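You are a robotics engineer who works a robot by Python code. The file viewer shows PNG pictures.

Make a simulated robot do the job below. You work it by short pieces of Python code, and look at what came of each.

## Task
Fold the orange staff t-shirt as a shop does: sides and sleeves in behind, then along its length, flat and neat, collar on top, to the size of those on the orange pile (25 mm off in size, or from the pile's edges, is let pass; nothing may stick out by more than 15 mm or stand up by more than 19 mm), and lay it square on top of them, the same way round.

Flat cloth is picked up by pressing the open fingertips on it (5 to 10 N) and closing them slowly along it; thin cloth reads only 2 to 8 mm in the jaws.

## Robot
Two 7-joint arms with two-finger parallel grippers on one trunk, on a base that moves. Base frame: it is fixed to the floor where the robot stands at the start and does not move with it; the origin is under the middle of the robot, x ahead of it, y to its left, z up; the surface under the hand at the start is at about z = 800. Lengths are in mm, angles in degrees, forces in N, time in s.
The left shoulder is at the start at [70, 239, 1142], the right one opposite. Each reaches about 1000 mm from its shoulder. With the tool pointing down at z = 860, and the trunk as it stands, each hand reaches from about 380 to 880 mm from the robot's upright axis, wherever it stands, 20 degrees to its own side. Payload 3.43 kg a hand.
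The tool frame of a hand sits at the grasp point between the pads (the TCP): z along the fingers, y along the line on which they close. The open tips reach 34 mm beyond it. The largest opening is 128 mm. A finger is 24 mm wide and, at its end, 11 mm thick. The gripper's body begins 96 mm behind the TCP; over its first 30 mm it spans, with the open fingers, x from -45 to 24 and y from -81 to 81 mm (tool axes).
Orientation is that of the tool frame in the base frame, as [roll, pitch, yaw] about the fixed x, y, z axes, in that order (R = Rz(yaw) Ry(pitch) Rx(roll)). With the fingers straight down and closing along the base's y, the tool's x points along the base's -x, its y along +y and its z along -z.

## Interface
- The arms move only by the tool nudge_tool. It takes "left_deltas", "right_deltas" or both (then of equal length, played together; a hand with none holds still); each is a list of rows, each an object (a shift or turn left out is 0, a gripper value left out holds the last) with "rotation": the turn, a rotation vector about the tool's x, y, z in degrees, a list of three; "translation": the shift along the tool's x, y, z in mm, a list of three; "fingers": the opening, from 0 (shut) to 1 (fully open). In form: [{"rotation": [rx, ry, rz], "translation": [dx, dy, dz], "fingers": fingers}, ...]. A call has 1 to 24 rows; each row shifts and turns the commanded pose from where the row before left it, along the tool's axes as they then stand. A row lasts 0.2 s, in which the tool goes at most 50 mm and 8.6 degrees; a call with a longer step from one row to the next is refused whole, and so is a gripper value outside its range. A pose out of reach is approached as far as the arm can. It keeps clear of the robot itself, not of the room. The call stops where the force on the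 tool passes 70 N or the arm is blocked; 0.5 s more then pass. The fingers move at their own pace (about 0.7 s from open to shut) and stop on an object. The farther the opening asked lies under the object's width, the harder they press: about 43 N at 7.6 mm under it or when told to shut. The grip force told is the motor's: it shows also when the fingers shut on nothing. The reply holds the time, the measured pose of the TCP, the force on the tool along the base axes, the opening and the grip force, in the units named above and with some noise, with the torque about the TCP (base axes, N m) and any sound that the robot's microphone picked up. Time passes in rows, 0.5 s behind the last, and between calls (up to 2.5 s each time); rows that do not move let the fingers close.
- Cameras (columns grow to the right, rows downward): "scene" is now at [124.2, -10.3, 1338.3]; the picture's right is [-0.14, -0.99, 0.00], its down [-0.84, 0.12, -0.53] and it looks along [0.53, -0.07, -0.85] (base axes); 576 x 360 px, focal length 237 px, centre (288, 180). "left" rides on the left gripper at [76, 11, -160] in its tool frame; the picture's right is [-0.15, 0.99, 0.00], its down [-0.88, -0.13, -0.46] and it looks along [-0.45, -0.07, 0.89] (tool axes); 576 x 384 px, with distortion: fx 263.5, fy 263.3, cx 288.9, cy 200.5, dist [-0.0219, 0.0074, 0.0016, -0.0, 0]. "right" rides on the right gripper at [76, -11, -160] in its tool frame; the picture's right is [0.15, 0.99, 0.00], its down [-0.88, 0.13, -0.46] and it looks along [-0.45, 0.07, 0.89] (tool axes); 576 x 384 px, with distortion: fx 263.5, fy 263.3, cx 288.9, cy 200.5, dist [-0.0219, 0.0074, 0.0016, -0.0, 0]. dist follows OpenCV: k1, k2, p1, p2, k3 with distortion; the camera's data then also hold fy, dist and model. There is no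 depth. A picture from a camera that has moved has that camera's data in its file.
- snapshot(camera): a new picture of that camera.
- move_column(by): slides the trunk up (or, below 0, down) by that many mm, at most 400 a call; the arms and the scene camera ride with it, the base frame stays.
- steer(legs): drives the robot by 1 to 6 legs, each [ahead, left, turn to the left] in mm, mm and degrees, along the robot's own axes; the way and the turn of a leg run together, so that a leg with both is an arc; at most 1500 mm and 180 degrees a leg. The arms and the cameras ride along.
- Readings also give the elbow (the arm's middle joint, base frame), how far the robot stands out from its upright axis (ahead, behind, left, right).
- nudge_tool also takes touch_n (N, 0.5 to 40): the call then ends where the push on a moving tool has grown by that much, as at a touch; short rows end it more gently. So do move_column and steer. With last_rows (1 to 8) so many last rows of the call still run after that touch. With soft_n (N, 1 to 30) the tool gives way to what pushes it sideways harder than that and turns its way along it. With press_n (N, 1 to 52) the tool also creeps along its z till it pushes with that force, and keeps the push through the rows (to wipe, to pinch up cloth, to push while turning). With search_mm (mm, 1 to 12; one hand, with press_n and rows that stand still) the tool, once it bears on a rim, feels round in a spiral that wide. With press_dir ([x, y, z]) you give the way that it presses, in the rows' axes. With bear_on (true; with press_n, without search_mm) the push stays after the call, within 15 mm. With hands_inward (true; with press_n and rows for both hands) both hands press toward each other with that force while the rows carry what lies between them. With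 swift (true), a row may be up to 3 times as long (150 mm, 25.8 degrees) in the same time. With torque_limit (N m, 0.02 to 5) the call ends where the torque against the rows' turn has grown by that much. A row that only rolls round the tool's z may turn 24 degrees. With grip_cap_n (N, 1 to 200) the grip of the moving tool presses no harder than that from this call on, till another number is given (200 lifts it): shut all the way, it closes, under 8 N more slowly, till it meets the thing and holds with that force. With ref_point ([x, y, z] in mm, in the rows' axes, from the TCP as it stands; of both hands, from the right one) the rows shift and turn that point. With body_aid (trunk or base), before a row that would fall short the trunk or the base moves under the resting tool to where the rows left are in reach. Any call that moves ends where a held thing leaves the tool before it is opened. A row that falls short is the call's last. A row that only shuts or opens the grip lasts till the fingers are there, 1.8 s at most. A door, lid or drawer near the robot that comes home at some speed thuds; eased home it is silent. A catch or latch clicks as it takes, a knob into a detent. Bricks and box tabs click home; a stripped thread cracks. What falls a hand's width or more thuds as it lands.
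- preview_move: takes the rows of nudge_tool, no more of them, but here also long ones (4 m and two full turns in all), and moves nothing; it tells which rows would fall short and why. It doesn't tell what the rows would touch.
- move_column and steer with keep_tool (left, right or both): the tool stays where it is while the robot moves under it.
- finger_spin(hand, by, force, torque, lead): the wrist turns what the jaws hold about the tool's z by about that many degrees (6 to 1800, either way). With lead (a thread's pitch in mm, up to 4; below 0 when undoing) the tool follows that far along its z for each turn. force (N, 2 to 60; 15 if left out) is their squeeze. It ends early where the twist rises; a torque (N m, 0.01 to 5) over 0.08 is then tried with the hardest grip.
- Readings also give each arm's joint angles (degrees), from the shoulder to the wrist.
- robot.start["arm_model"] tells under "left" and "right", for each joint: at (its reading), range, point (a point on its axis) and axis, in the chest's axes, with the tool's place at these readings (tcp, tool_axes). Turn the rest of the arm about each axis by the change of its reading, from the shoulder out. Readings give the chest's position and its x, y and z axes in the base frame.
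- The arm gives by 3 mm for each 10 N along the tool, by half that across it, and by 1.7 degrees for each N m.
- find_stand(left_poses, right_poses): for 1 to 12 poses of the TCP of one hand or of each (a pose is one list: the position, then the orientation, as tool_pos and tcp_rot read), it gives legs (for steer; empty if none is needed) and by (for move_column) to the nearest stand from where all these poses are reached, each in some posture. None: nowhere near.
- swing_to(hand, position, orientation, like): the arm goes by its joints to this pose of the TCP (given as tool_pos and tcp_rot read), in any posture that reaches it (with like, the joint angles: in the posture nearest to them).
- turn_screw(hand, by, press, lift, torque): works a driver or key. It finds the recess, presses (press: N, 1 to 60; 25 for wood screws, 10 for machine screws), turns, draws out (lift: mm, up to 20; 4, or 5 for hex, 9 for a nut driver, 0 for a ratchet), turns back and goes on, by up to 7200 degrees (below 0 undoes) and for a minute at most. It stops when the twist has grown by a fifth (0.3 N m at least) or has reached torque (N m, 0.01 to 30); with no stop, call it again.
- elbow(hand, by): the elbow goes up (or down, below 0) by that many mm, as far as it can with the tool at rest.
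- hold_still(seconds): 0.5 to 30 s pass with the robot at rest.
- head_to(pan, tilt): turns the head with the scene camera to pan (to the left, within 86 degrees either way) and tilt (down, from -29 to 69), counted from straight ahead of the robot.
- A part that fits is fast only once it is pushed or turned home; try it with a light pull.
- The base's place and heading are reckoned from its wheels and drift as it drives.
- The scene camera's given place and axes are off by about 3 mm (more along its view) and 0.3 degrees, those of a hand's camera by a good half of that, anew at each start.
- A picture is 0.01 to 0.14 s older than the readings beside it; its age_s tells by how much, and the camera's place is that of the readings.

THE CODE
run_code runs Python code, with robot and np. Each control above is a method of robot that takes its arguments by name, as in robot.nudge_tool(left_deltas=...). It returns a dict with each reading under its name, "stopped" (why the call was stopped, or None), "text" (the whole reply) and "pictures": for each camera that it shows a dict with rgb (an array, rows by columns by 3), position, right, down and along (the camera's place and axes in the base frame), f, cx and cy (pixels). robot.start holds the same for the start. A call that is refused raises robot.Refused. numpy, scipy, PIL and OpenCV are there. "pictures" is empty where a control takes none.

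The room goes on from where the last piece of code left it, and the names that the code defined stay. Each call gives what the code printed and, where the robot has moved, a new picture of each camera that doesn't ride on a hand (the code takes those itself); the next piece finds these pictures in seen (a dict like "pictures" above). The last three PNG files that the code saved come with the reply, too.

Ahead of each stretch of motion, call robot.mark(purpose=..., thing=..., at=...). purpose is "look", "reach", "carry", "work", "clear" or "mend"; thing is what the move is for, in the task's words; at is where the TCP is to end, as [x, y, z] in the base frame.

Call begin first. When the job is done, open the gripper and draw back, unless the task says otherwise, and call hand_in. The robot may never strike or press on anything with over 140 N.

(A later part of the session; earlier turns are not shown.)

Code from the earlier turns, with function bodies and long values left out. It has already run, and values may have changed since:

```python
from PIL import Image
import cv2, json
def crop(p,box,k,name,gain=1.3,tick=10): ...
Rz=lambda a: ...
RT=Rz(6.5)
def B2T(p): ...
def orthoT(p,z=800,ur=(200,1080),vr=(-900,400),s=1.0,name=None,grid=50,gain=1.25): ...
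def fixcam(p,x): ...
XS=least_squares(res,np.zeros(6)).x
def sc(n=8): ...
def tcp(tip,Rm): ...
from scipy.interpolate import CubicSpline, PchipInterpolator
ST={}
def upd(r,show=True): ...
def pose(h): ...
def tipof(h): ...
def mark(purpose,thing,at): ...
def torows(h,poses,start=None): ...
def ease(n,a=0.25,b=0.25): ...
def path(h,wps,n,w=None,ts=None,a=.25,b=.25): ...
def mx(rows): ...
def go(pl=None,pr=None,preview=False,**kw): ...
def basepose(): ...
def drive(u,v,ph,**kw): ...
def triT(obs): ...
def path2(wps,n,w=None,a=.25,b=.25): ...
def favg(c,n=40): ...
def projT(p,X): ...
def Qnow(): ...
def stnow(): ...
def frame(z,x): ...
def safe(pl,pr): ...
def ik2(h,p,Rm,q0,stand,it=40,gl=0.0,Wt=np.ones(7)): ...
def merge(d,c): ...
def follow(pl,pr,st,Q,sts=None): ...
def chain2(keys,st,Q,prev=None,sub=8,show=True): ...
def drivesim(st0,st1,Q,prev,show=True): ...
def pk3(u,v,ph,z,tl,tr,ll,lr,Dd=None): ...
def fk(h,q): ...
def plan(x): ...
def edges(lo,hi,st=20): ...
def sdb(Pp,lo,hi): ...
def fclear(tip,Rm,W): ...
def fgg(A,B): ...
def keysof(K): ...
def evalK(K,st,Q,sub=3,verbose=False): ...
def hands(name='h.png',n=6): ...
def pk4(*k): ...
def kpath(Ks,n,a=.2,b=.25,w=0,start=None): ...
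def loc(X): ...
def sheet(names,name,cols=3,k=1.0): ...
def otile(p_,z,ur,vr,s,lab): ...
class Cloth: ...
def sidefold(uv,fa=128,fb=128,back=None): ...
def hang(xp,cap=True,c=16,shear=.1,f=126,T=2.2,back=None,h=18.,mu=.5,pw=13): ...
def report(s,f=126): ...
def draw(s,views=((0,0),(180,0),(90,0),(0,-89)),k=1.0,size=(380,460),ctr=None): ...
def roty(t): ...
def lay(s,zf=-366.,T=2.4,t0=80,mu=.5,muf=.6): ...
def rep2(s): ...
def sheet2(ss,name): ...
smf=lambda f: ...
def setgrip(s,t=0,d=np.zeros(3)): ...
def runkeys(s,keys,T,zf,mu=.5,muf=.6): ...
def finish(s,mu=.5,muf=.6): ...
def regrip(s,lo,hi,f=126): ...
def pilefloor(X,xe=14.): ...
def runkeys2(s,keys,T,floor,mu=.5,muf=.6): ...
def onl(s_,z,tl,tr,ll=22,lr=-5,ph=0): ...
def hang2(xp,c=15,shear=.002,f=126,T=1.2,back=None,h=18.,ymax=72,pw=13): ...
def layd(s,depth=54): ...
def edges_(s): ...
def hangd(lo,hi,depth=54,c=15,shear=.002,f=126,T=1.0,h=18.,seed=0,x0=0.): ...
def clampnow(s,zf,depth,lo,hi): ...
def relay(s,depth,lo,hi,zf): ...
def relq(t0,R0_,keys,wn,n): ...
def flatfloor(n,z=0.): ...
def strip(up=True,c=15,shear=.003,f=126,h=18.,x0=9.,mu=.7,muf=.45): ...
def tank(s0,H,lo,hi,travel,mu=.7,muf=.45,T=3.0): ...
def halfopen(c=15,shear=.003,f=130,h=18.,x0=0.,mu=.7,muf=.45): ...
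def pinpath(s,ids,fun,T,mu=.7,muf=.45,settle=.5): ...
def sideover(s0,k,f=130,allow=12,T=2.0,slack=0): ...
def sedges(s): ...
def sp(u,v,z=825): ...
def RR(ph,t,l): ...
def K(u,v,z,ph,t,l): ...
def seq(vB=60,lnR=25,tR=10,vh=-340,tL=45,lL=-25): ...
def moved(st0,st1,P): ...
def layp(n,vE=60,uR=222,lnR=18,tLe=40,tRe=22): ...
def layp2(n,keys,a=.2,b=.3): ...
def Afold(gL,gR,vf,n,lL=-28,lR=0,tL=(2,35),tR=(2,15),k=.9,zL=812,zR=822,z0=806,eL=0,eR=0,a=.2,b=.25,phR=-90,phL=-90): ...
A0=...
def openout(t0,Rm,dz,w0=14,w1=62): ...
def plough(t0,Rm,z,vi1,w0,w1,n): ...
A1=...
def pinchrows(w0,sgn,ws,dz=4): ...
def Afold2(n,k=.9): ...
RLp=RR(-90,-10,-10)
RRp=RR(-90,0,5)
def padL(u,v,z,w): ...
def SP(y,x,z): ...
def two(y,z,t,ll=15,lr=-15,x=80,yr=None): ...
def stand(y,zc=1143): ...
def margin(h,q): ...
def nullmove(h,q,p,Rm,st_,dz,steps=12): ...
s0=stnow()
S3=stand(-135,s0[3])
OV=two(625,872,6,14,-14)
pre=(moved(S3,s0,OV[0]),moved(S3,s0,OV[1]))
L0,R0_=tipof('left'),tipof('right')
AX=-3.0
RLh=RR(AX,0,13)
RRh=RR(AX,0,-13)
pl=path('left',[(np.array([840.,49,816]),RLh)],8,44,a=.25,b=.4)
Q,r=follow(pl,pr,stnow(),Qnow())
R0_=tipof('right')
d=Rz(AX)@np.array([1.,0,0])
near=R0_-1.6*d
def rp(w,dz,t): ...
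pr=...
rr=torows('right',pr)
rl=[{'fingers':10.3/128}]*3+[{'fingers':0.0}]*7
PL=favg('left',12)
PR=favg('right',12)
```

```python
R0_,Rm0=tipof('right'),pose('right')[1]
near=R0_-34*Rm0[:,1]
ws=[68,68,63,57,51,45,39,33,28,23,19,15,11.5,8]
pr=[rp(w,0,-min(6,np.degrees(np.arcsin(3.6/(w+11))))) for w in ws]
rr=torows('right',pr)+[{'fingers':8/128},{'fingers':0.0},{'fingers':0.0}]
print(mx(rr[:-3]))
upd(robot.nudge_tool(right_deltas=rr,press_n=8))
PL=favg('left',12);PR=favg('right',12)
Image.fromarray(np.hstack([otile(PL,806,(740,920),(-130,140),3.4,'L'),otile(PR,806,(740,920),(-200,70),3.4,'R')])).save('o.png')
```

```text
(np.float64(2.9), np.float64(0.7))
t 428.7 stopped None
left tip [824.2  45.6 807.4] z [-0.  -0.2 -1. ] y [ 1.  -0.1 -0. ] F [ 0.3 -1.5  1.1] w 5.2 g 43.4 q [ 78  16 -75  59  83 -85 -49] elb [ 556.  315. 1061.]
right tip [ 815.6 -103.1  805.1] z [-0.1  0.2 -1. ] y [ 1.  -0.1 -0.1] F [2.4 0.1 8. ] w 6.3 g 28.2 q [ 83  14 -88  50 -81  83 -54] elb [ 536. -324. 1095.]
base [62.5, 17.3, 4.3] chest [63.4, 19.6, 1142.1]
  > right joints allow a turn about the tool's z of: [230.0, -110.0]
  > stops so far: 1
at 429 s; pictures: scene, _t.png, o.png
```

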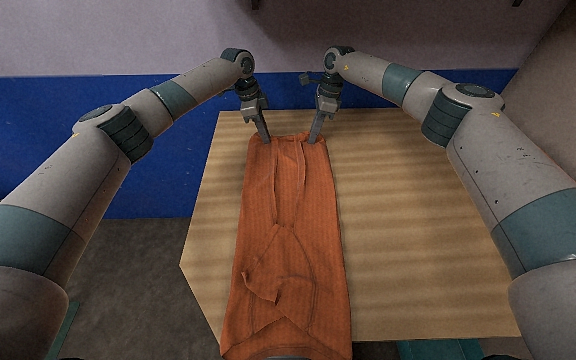

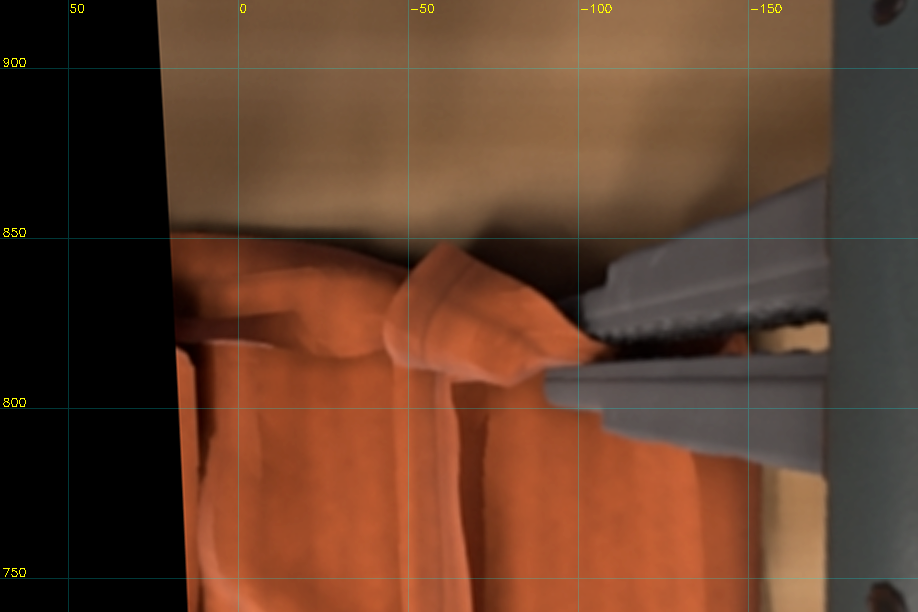

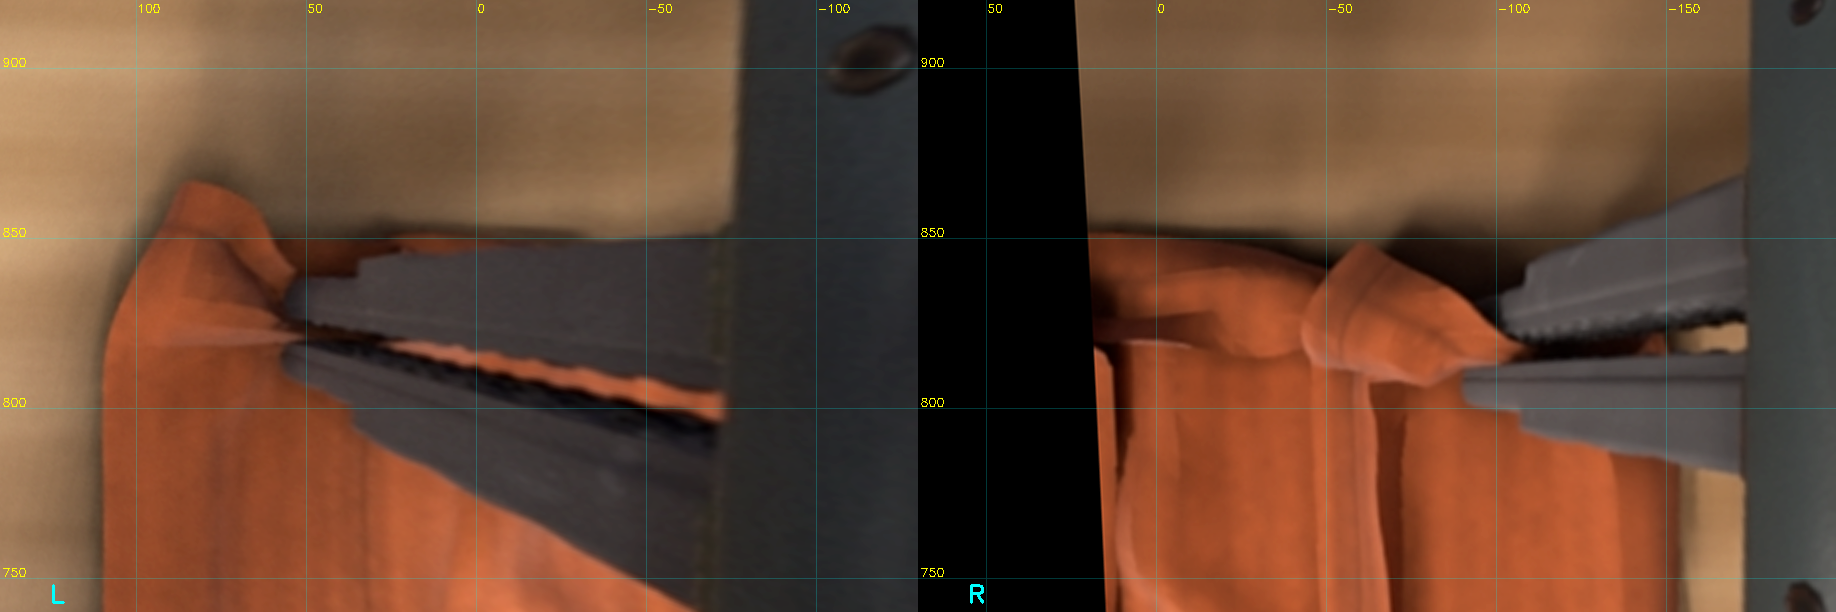

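```python
AX=-3.0;O0=np.array([195.,5,0])
def YX(p): return (Rz(-AX)@(np.asarray(p)-O0))
L0,R0_=tipof('left'),tipof('right');print(YX(L0),YX(R0_))
n=14;pl=[];pr=[]
for s_ in np.clip(ease(n,.25,.3),0,1):
    th=np.radians(50*s_)
    for g,out,t0_,ln,x1 in((YX(L0),pl,0,13,77),(YX(R0_),pr,-6,-13,-77)):
        y=g[0]-266*(1-np.cos(th))-6*s_;z=g[2]+1+.97*266*np.sin(th)
        out.append((SP(y,g[1]+(x1-g[1])*s_,z),RR(AX,t0_+(37-t0_)*s_,ln),0))
Q,r=follow(pl,pr,stnow(),Qnow());print(r)
if r['err']<3 and min(list(r['cL'].values())+list(r['cR'].values())+[99])>22 and safe(pl,pr):
    mark('work','hem of the orange staff t-shirt',tcp(*two(90,826,45)[0]))
    go(pl,pr)
    PL=favg('left',8);PR=favg('right',8);PSf=sc(10)
    im=np.hstack([PL['rgb'],PR['rgb']]);Image.fromarray(np.clip(cv2.resize(im,None,fx=1.5,fy=1.5,interpolation=cv2.INTER_CUBIC)*1.3,0,255).astype(np.uint8)).save('h.png')
    crop(PSf,(180,40,400,360),3.6,'s.png',1.3)
```

```text
[626.2  73.4 807.4] [625.5 -75.5 805.1]
{'err': 0, 'L': [86, 34, -73, 119, 60, -86, -13], 'eL': [524, 447, 1128], 'cL': {'fore-shelf': 14, 'wrist-shelf': 15, 'grip-shelf': 37}, 'R': [98, 37, -89, 121, -116, 75, -6], 'eR': [471, -479, 1198], 'cR': {'wrist-shelf': 17, 'fore-shelf': 16, 'grip-shelf': 44}, 'gg': 85, 'ad': 272}
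at 429 s; pictures: none, as the robot has not moved
```

```python
n=15;pl=[];pr=[]
for s_ in np.clip(ease(n,.3,.3),0,1):
    th=np.radians(50*s_);f=float(PchipInterpolator([0,.3,.6,1],[0,.48,.8,1])(s_))
    for g,out,t0_,ln,x1 in((YX(L0),pl,0,13,77),(YX(R0_),pr,-6,-13,-77)):
        y=g[0]-266*(1-np.cos(th))-6*s_;z=g[2]+1+.97*266*np.sin(th)
        out.append((SP(y,g[1]+(x1-g[1])*s_,z),RR(AX,t0_+(38-t0_)*f,ln),0))
Q,r=follow(pl,pr,stnow(),Qnow());print(r)
if r['err']<3 and min(list(r['cL'].values())+list(r['cR'].values())+[99])>28 and safe(pl,pr):
    mark('work','hem of the orange staff t-shirt',tcp(*two(90,826,45)[0]))
    go(pl,pr)
    PL=favg('left',8);PR=favg('right',8);PSf=sc(10)
    im=np.hstack([PL['rgb'],PR['rgb']]);Image.fromarray(np.clip(cv2.resize(im,None,fx=1.5,fy=1.5,interpolation=cv2.INTER_CUBIC)*1.3,0,255).astype(np.uint8)).save('h.png')
    crop(PSf,(180,40,400,360),3.6,'s.png',1.3)
```

```text
{'err': 0, 'L': [86, 34, -73, 120, 59, -86, -13], 'eL': [523, 448, 1126], 'cL': {'wrist-shelf': 42, 'fore-shelf': 41, 'grip-shelf': 42}, 'R': [98, 38, -89, 122, -118, 75, -5], 'eR': [471, -480, 1197], 'cR': {}, 'gg': 85, 'ad': 272}
max step {'left_deltas': (np.float64(19.8), np.float64(4.8)), 'right_deltas': (np.float64(19.9), np.float64(5.5))}
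every row is in reach
max step {'left_deltas': (np.float64(19.8), np.float64(4.8)), 'right_deltas': (np.float64(19.9), np.float64(5.5))}
t 432.8 stopped None
left tip [ 721.6   56.1 1000.3] z [ 0.6 -0.3 -0.8] y [ 0.8 -0.   0.6] F [ 0.9 -1.4 -0.3] w 4.8 g 43.0 q [ 85  34 -72 121  59 -86 -13] elb [ 519.  449. 1121.]
right tip [713.1 -99.7 999.4] z [ 0.6  0.2 -0.8] y [ 0.8 -0.   0.6] F [-2.3  1.6  0.4] w 5.9 g 26.9 q [  98   38  -88  122 -118   75   -6] elb [ 465. -481. 1191.]
base [62.5, 17.3, 4.3] chest [62.9, 19.4, 1141.1]
  > left joints allow a turn about the tool's z of: [200.0, -210.0]
  > right joints allow a turn about the tool's z of: [210.0, -200.0]
  > stops so far: 1
at 433 s; pictures: scene, h.png, s.png
```

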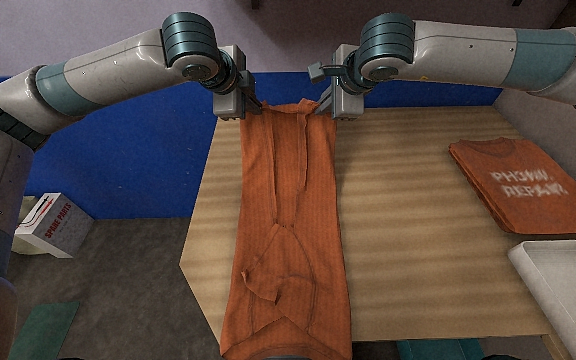

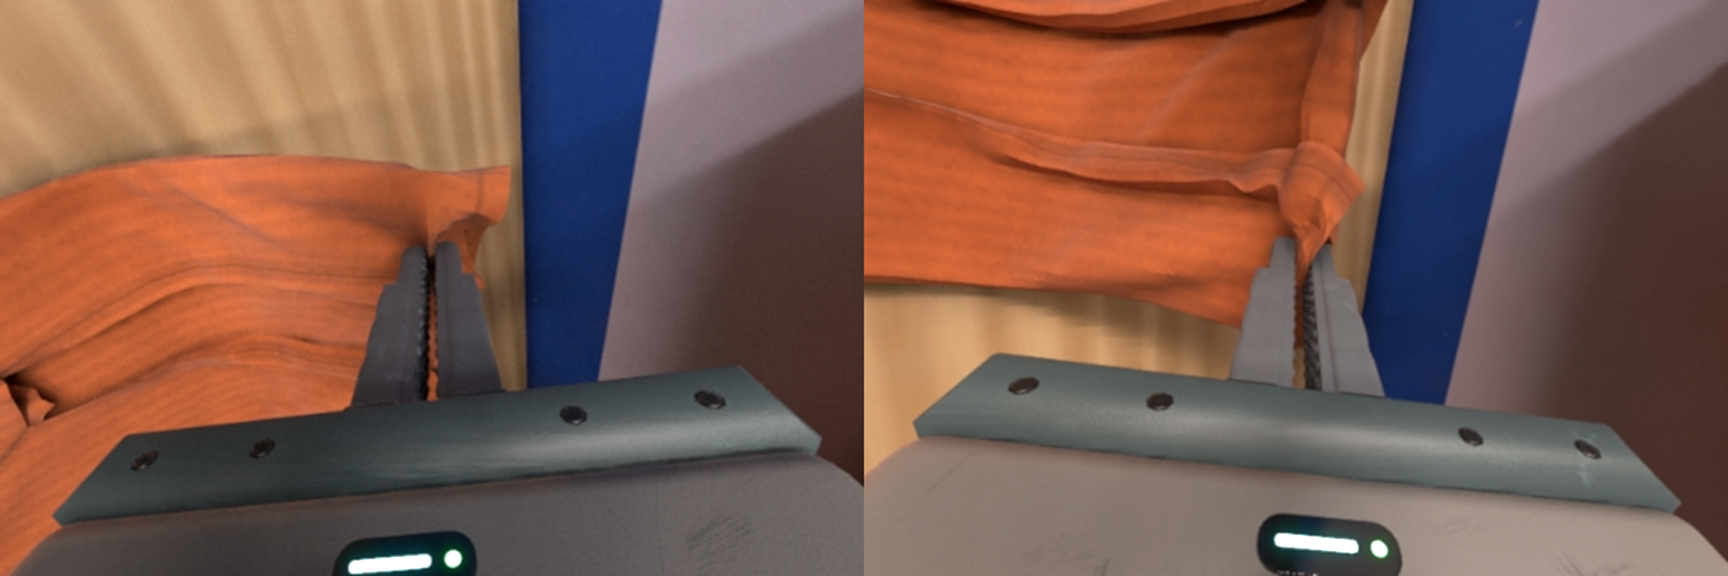

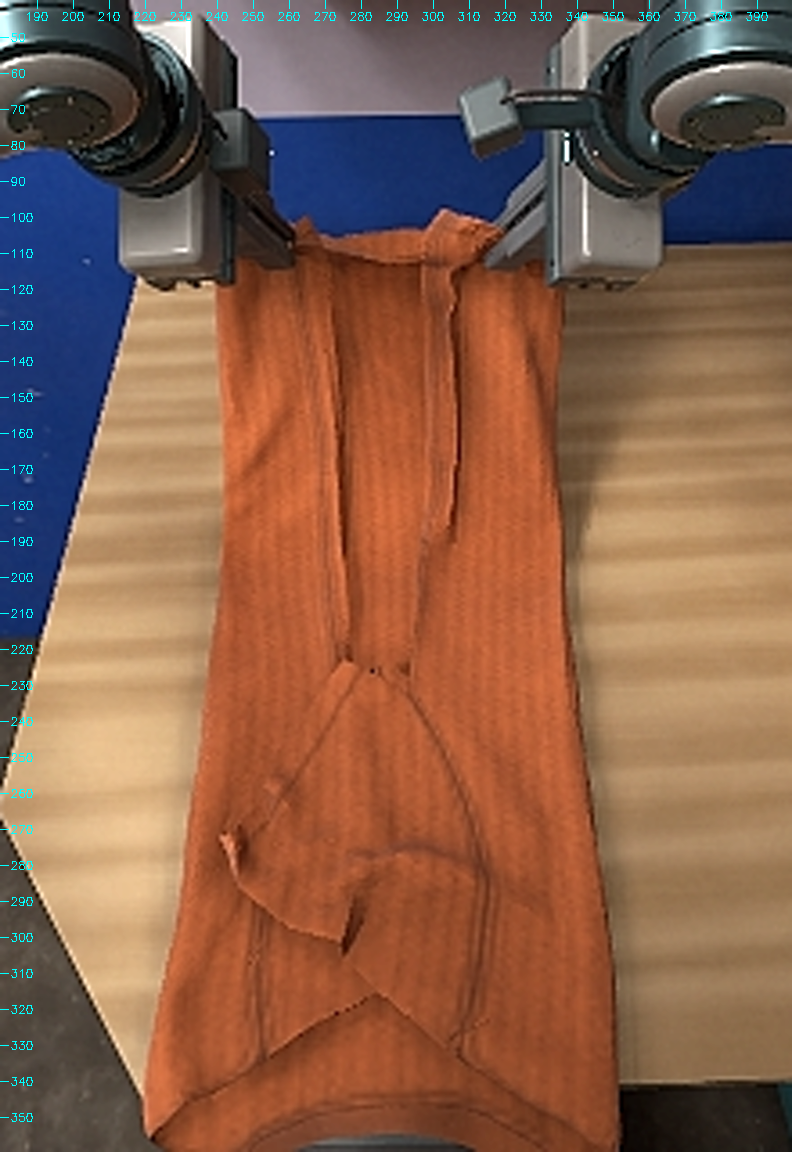

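```python
def allpics():
    out=[]
    def rec(n,o,d):
        if isinstance(o,dict):
            if 'rgb' in o and 'position' in o: out.append((n,o))
            elif d<3:
                for k,v in list(o.items())[:40]: rec(f'{n}.{k}',v,d+1)
        elif isinstance(o,(list,tuple)) and d<2 and len(o)<20:
            for i,v in enumerate(o): rec(f'{n}[{i}]',v,d+1)
    for k,v in list(globals().items()):
        if not k.startswith('__'): rec(k,v,0)
    rec('start',robot.start,0)
    return out
G=np.array([[u,v,0] for u in range(-750,-300,50) for v in range(-300,350,100)],float)
sc_=[]
for n_,p_ in allpics():
    try:
        z_=(G@RT.T-np.asarray(p_['position']))@np.asarray(p_['along']);xy=projT(p_,G);h,w=p_['rgb'].shape[:2]
        ok=(z_>0)&(xy[:,0]>0)&(xy[:,0]<w)&(xy[:,1]>0)&(xy[:,1]<(250 if h==384 else h))
        sc_.append((ok.mean(),n_,np.round(B2T(p_['position'])).tolist(),p_))
    except Exception as e: pass
sc_.sort(key=lambda x:-x[0]);print([(round(a,2),b,c) for a,b,c,_ in sc_[:8]])
print({k:v for k,v in ST.items() if 'stands' in k or 'head' in k})
```

```text
[(np.float64(1.0), 'L26', [789.0, 289.0, 987.0]), (np.float64(1.0), 'PL32', [800.0, -98.0, 960.0]), (np.float64(0.97), 'L27', [460.0, 273.0, 1055.0]), (np.float64(0.84), 'P_strip[2]', [517.0, -190.0, 1111.0]), (np.float64(0.75), 'P_strip[1]', [603.0, 140.0, 1100.0]), (np.float64(0.7), 'A0[1]', [378.0, 62.0, 991.0]), (np.float64(0.67), 'A1[1]', [377.0, 143.0, 989.0]), (np.float64(0.14), 'R26', [781.0, -332.0, 992.0])]
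{'robot x, y, heading': [62.5, 17.3, 4.3], 'stands out': [670.0, 300.0, 530.0, 540.0], 'head pan, tilt': [0.0, 50.0]}
at 433 s; pictures: none, as the robot has not moved
```

```python
Image.fromarray(np.hstack([otile(p_,0,(-1300,-100),(-1000,700),.55,n_) for n_,p_ in(('A0',A0[1]),('A1',A1[1]))])).save('o.png')
Image.fromarray(np.hstack([A0[1]['rgb'],A1[1]['rgb']])).resize((1728,576)).save('h.png')
```

```text
at 433 s; pictures: _t.png, o.png, h.png
```

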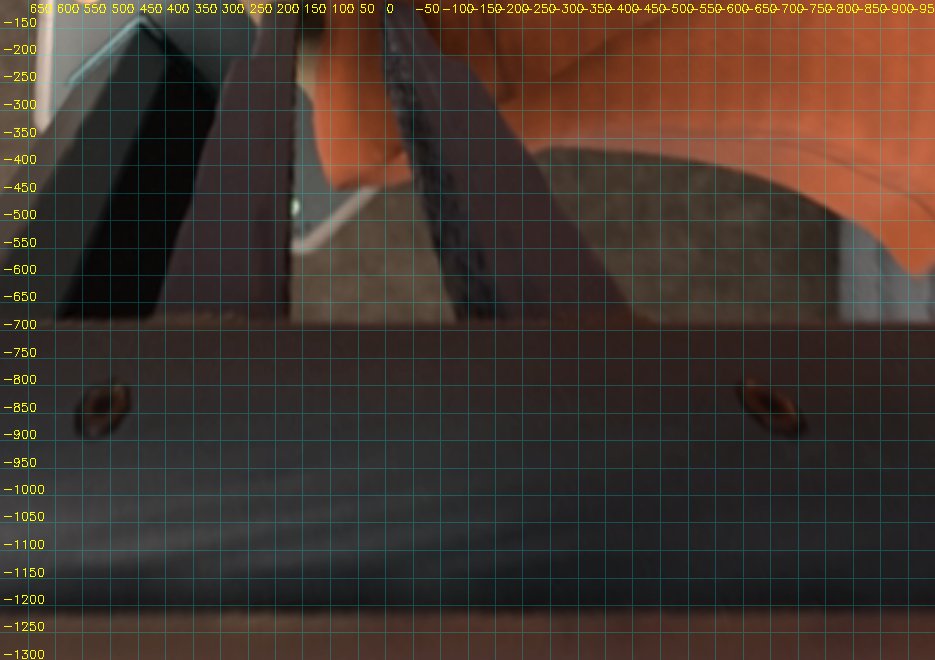

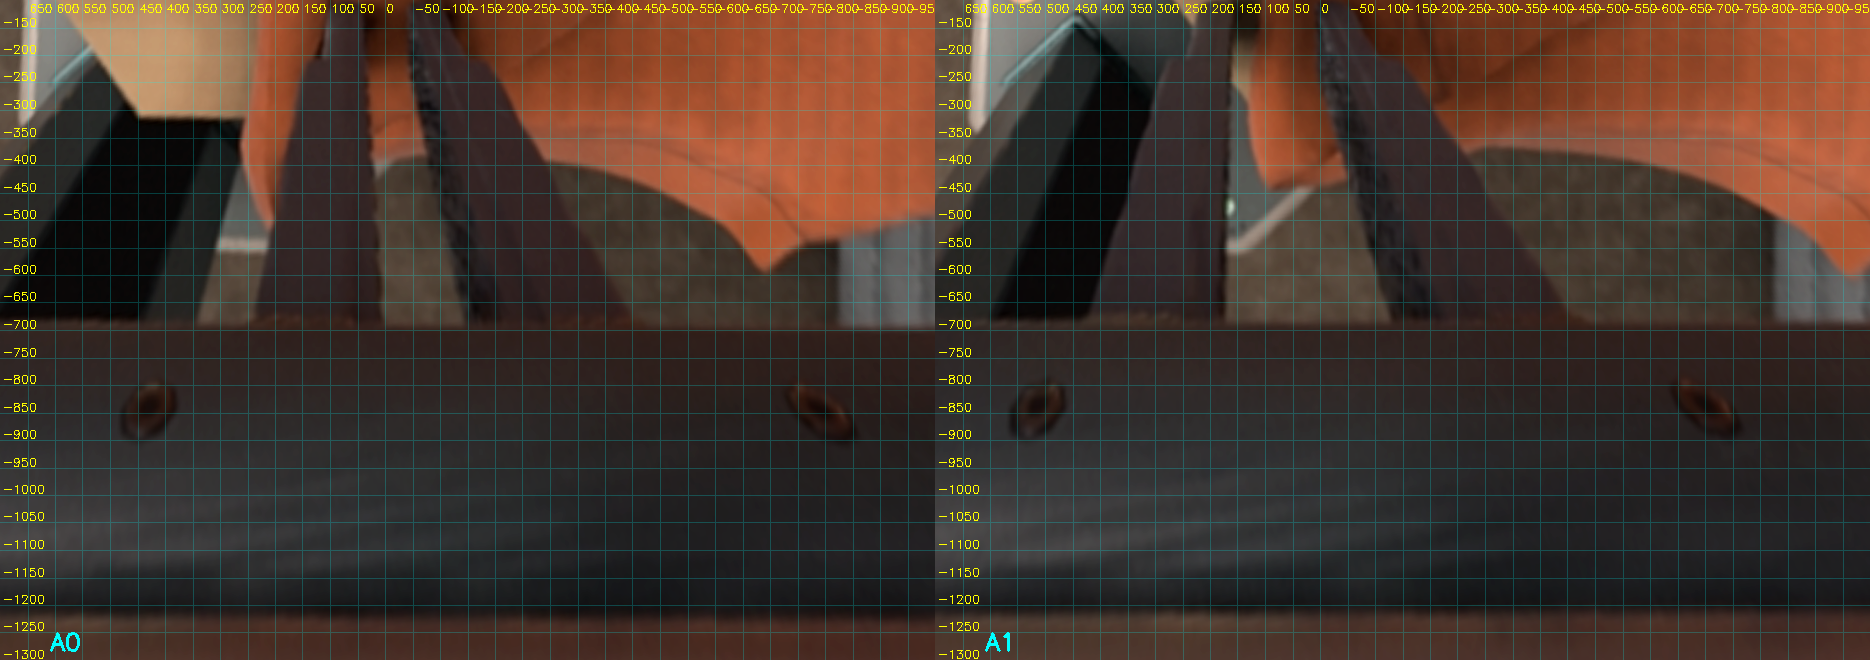

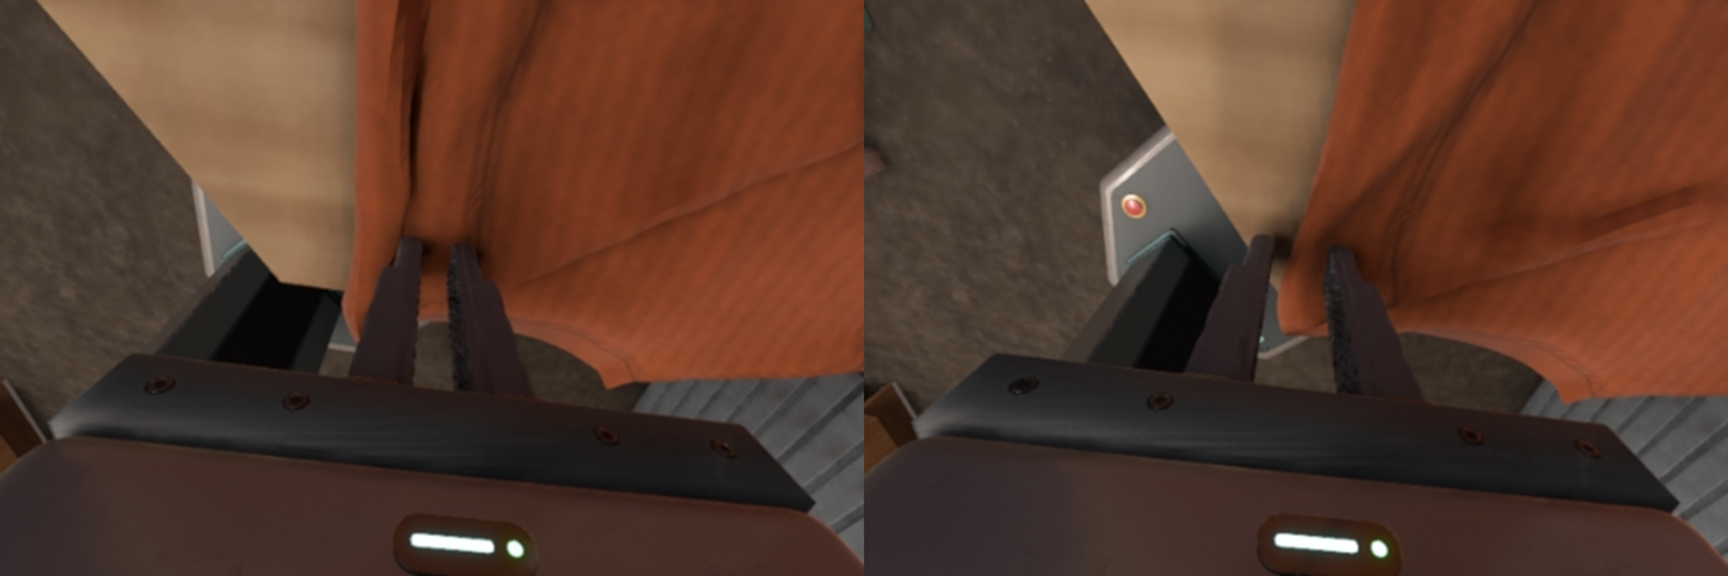

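```python
u0,v0,h0=basepose();d=Rz(AX)@np.array([-338.,0,0])
drive(u0+d[0],v0+d[1],h0);print(basepose(),YX(tipof('left')),YX(tipof('right')))
PL=favg('left',8);PR=favg('right',8);PSf=sc(12)
im=np.hstack([PL['rgb'],PR['rgb']]);Image.fromarray(np.clip(cv2.resize(im,None,fx=1.5,fy=1.5,interpolation=cv2.INTER_CUBIC)*1.3,0,255).astype(np.uint8)).save('h.png')
orthoT(PSf,804,(130,700),(-300,280),2,'s.png')
```

```text
t 435.7 stopped None
left tip [ 380.8   71.4 1000. ] z [ 0.6 -0.3 -0.8] y [ 0.8 -0.1  0.6] F [ 0.9 -0.9 -1.5] w 4.8 g 43.2 q [ 85  34 -72 121  59 -86 -13] elb [ 180.  466. 1121.]
right tip [372.7 -84.4 999.9] z [ 0.6  0.2 -0.8] y [ 0.8 -0.   0.6] F [-2.9  1.5  0.8] w 5.9 g 26.4 q [  98   38  -88  122 -118   75   -6] elb [ 121. -465. 1191.]
base [-282.1, -0.4, 3.9] chest [-277.9, -1.8, 1141.1]
  > stops so far: 1
(np.float64(-280.3319017718725), np.float64(31.537197861655855), -2.6) [ 182.   76. 1000.] [182.1 -79.9 999.9]
at 436 s; pictures: scene, h.png, s.png
```

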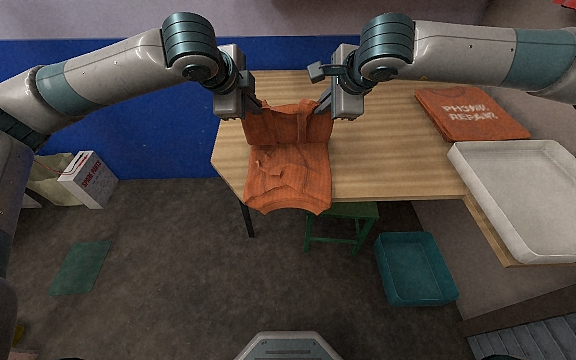

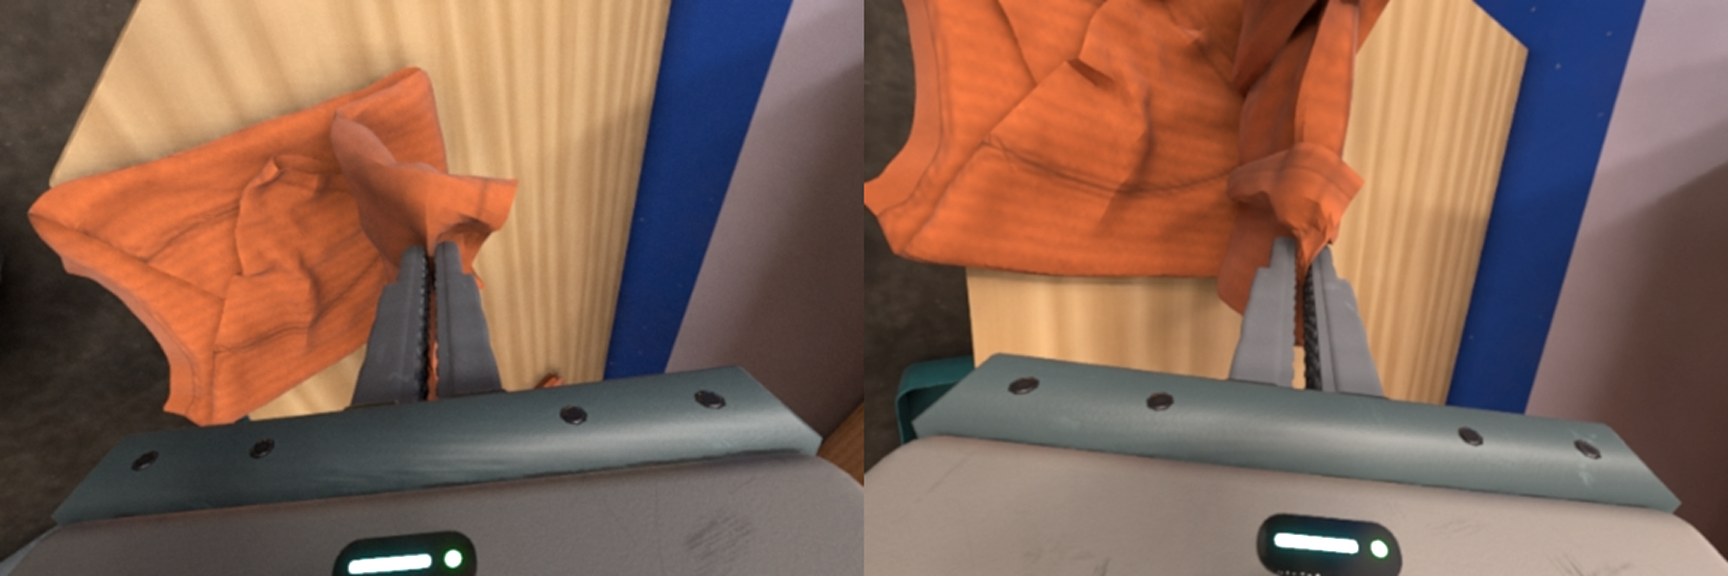

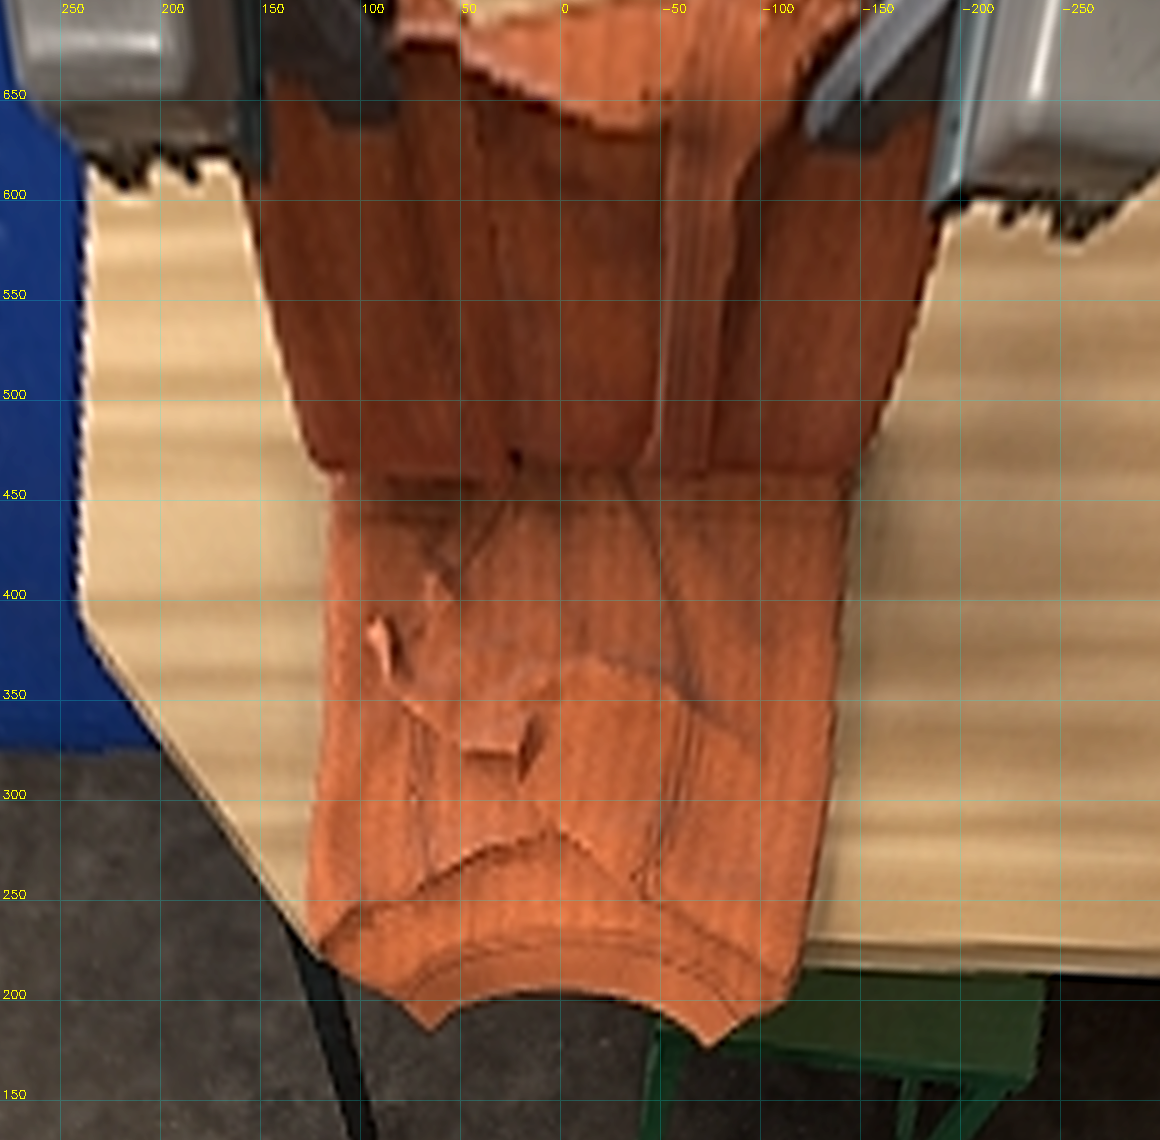

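```python
PL=favg('left',16);PR=favg('right',16)
Image.fromarray(np.hstack([otile(PL,806,(150,650),(-200,260),1.9,'L'),otile(PR,806,(150,650),(-260,200),1.9,'R')])).save('o.png')
print(B2T(PL['position']),B2T(PR['position']),B2T(PSf['position']))
def s_(u,v,z=804): return projT(PSf,[u,v,z])
print('A tip',triT([(PR,0,128),(PSf,*s_(177,-73))]))
print('B tip',triT([(PL,44,181),(PSf,*s_(185,65))]))
print('A tip L',triT([(PL,109,272),(PSf,*s_(177,-73))]))
print('B sh',triT([(PL,19,142),(PSf,*s_(225,122))]))
```

```text
[ 291.1  194.3 1143. ] [ 238.1  -47.3 1155.2] [-149.1   20.  1347.6]
A tip (array([190., -76., 782.]), [array([0. , 0.8]), array([-0.3, -0. ])])
B tip (array([206.,  68., 770.]), [array([0.1, 0.1]), array([-0.,  0.])])
A tip L (array([186., -75., 789.]), [array([0.4, 0.2]), array([-0.2,  0.1])])
B sh (array([223., 121., 807.]), [array([0.1, 0. ]), array([-0.,  0.])])
at 436 s; pictures: _t.png, o.png
```

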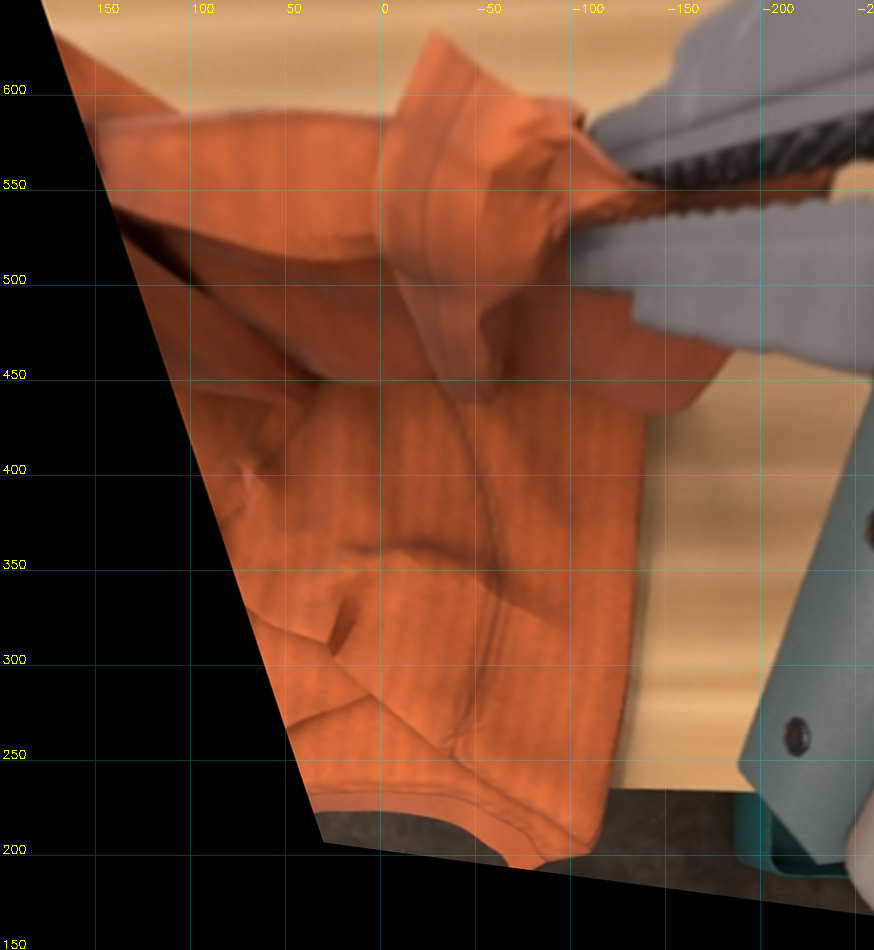

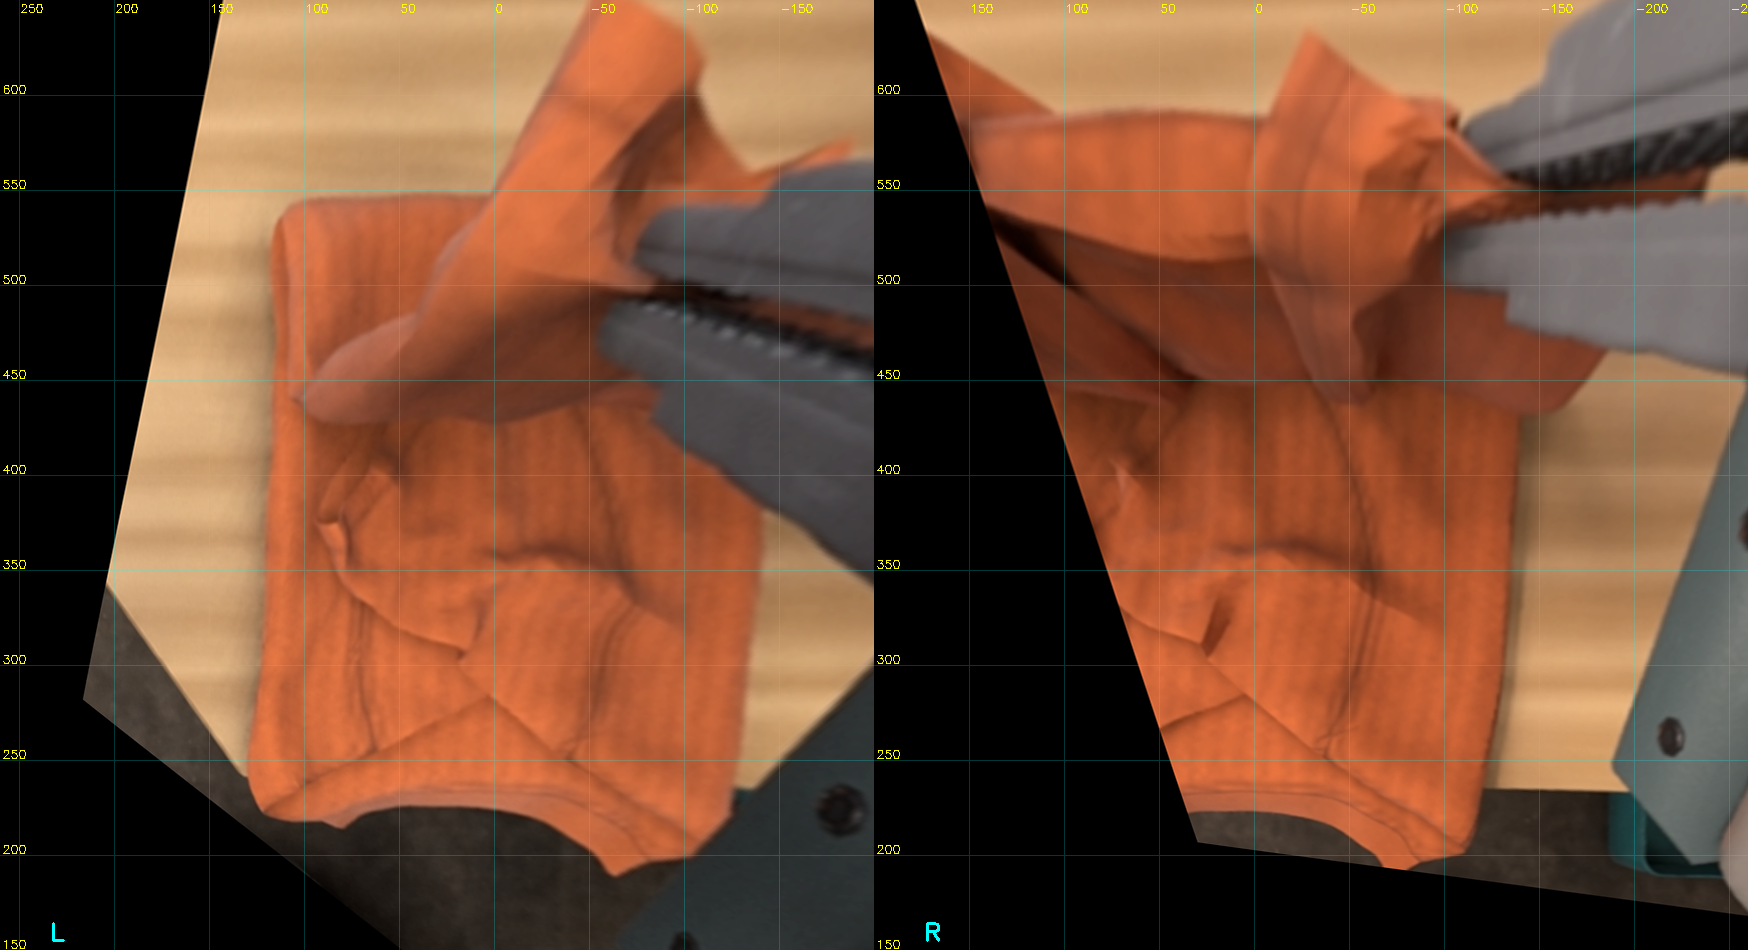

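```python
def tw(uL,uR,vc,z,t,hs=78,ll=13,lr=-13): return K(uL,vc+hs,z,AX,t,ll),K(uR,vc-hs,z,AX,t,lr)
ks=[tw(336,326,-3,955,39),tw(302,290,-1,895,41),tw(289,275,1,850,42),tw(287,273,1,829,42)]
pl=path('left',[k[0] for k in ks],13,0,a=.25,b=.35);pr=path('right',[k[1] for k in ks],13,0,a=.25,b=.35)
Q,r=follow(pl,pr,stnow(),Qnow());print(r)
if r['err']<3 and safe(pl,pr):
    go(pl,pr)
    PL=favg('left',12);PR=favg('right',12);PSf=fixcam(favg('scene',16),XS)
    im=np.hstack([PL['rgb'],PR['rgb']]);Image.fromarray(np.clip(cv2.resize(im,None,fx=1.5,fy=1.5,interpolation=cv2.INTER_CUBIC)*1.2,0,255).astype(np.uint8)).save('h.png')
    orthoT(PSf,818,(130,620),(-240,240),2.2,'s.png')
    Image.fromarray(np.hstack([otile(PL,815,(150,600),(-150,200),2.2,'L'),otile(PR,815,(150,600),(-200,150),2.2,'R')])).save('o.png')
```

```text
{'err': 0, 'L': [66, 37, -86, 136, 27, -86, 1], 'eL': [143, 485, 998], 'cL': {}, 'R': [78, 38, -101, 138, -153, 82, 12], 'eR': [117, -464, 1064], 'cR': {}, 'gg': 94, 'ad': 278}
max step {'left_deltas': (np.float64(20.3), np.float64(0.6)), 'right_deltas': (np.float64(20.5), np.float64(0.6))}
every row is in reach
max step {'left_deltas': (np.float64(20.3), np.float64(0.6)), 'right_deltas': (np.float64(20.5), np.float64(0.6))}
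t 439.1 stopped None
left tip [286.6  79.1 829.1] z [ 0.6 -0.3 -0.7] y [ 0.7 -0.   0.7] F [ 1.1 -0.5  0.4] w 4.8 g 42.8 q [ 66  37 -85 137  27 -87   1] elb [141. 484. 997.]
right tip [272.1 -76.8 829.2] z [ 0.7  0.2 -0.7] y [ 0.7 -0.   0.7] F [-1.7  2.5  1.2] w 5.9 g 26.7 q [  78   37 -100  138 -153   83   13] elb [ 117. -463. 1064.]
base [-282.1, -0.4, 3.9] chest [-278.9, -1.8, 1140.6]
  > left joints allow a turn about the tool's z of: [230.0, -230.0]
  > right joints allow a turn about the tool's z of: [210.0, -230.0]
  > stops so far: 1
at 439 s; pictures: scene, s.png, _t.png, o.png
```

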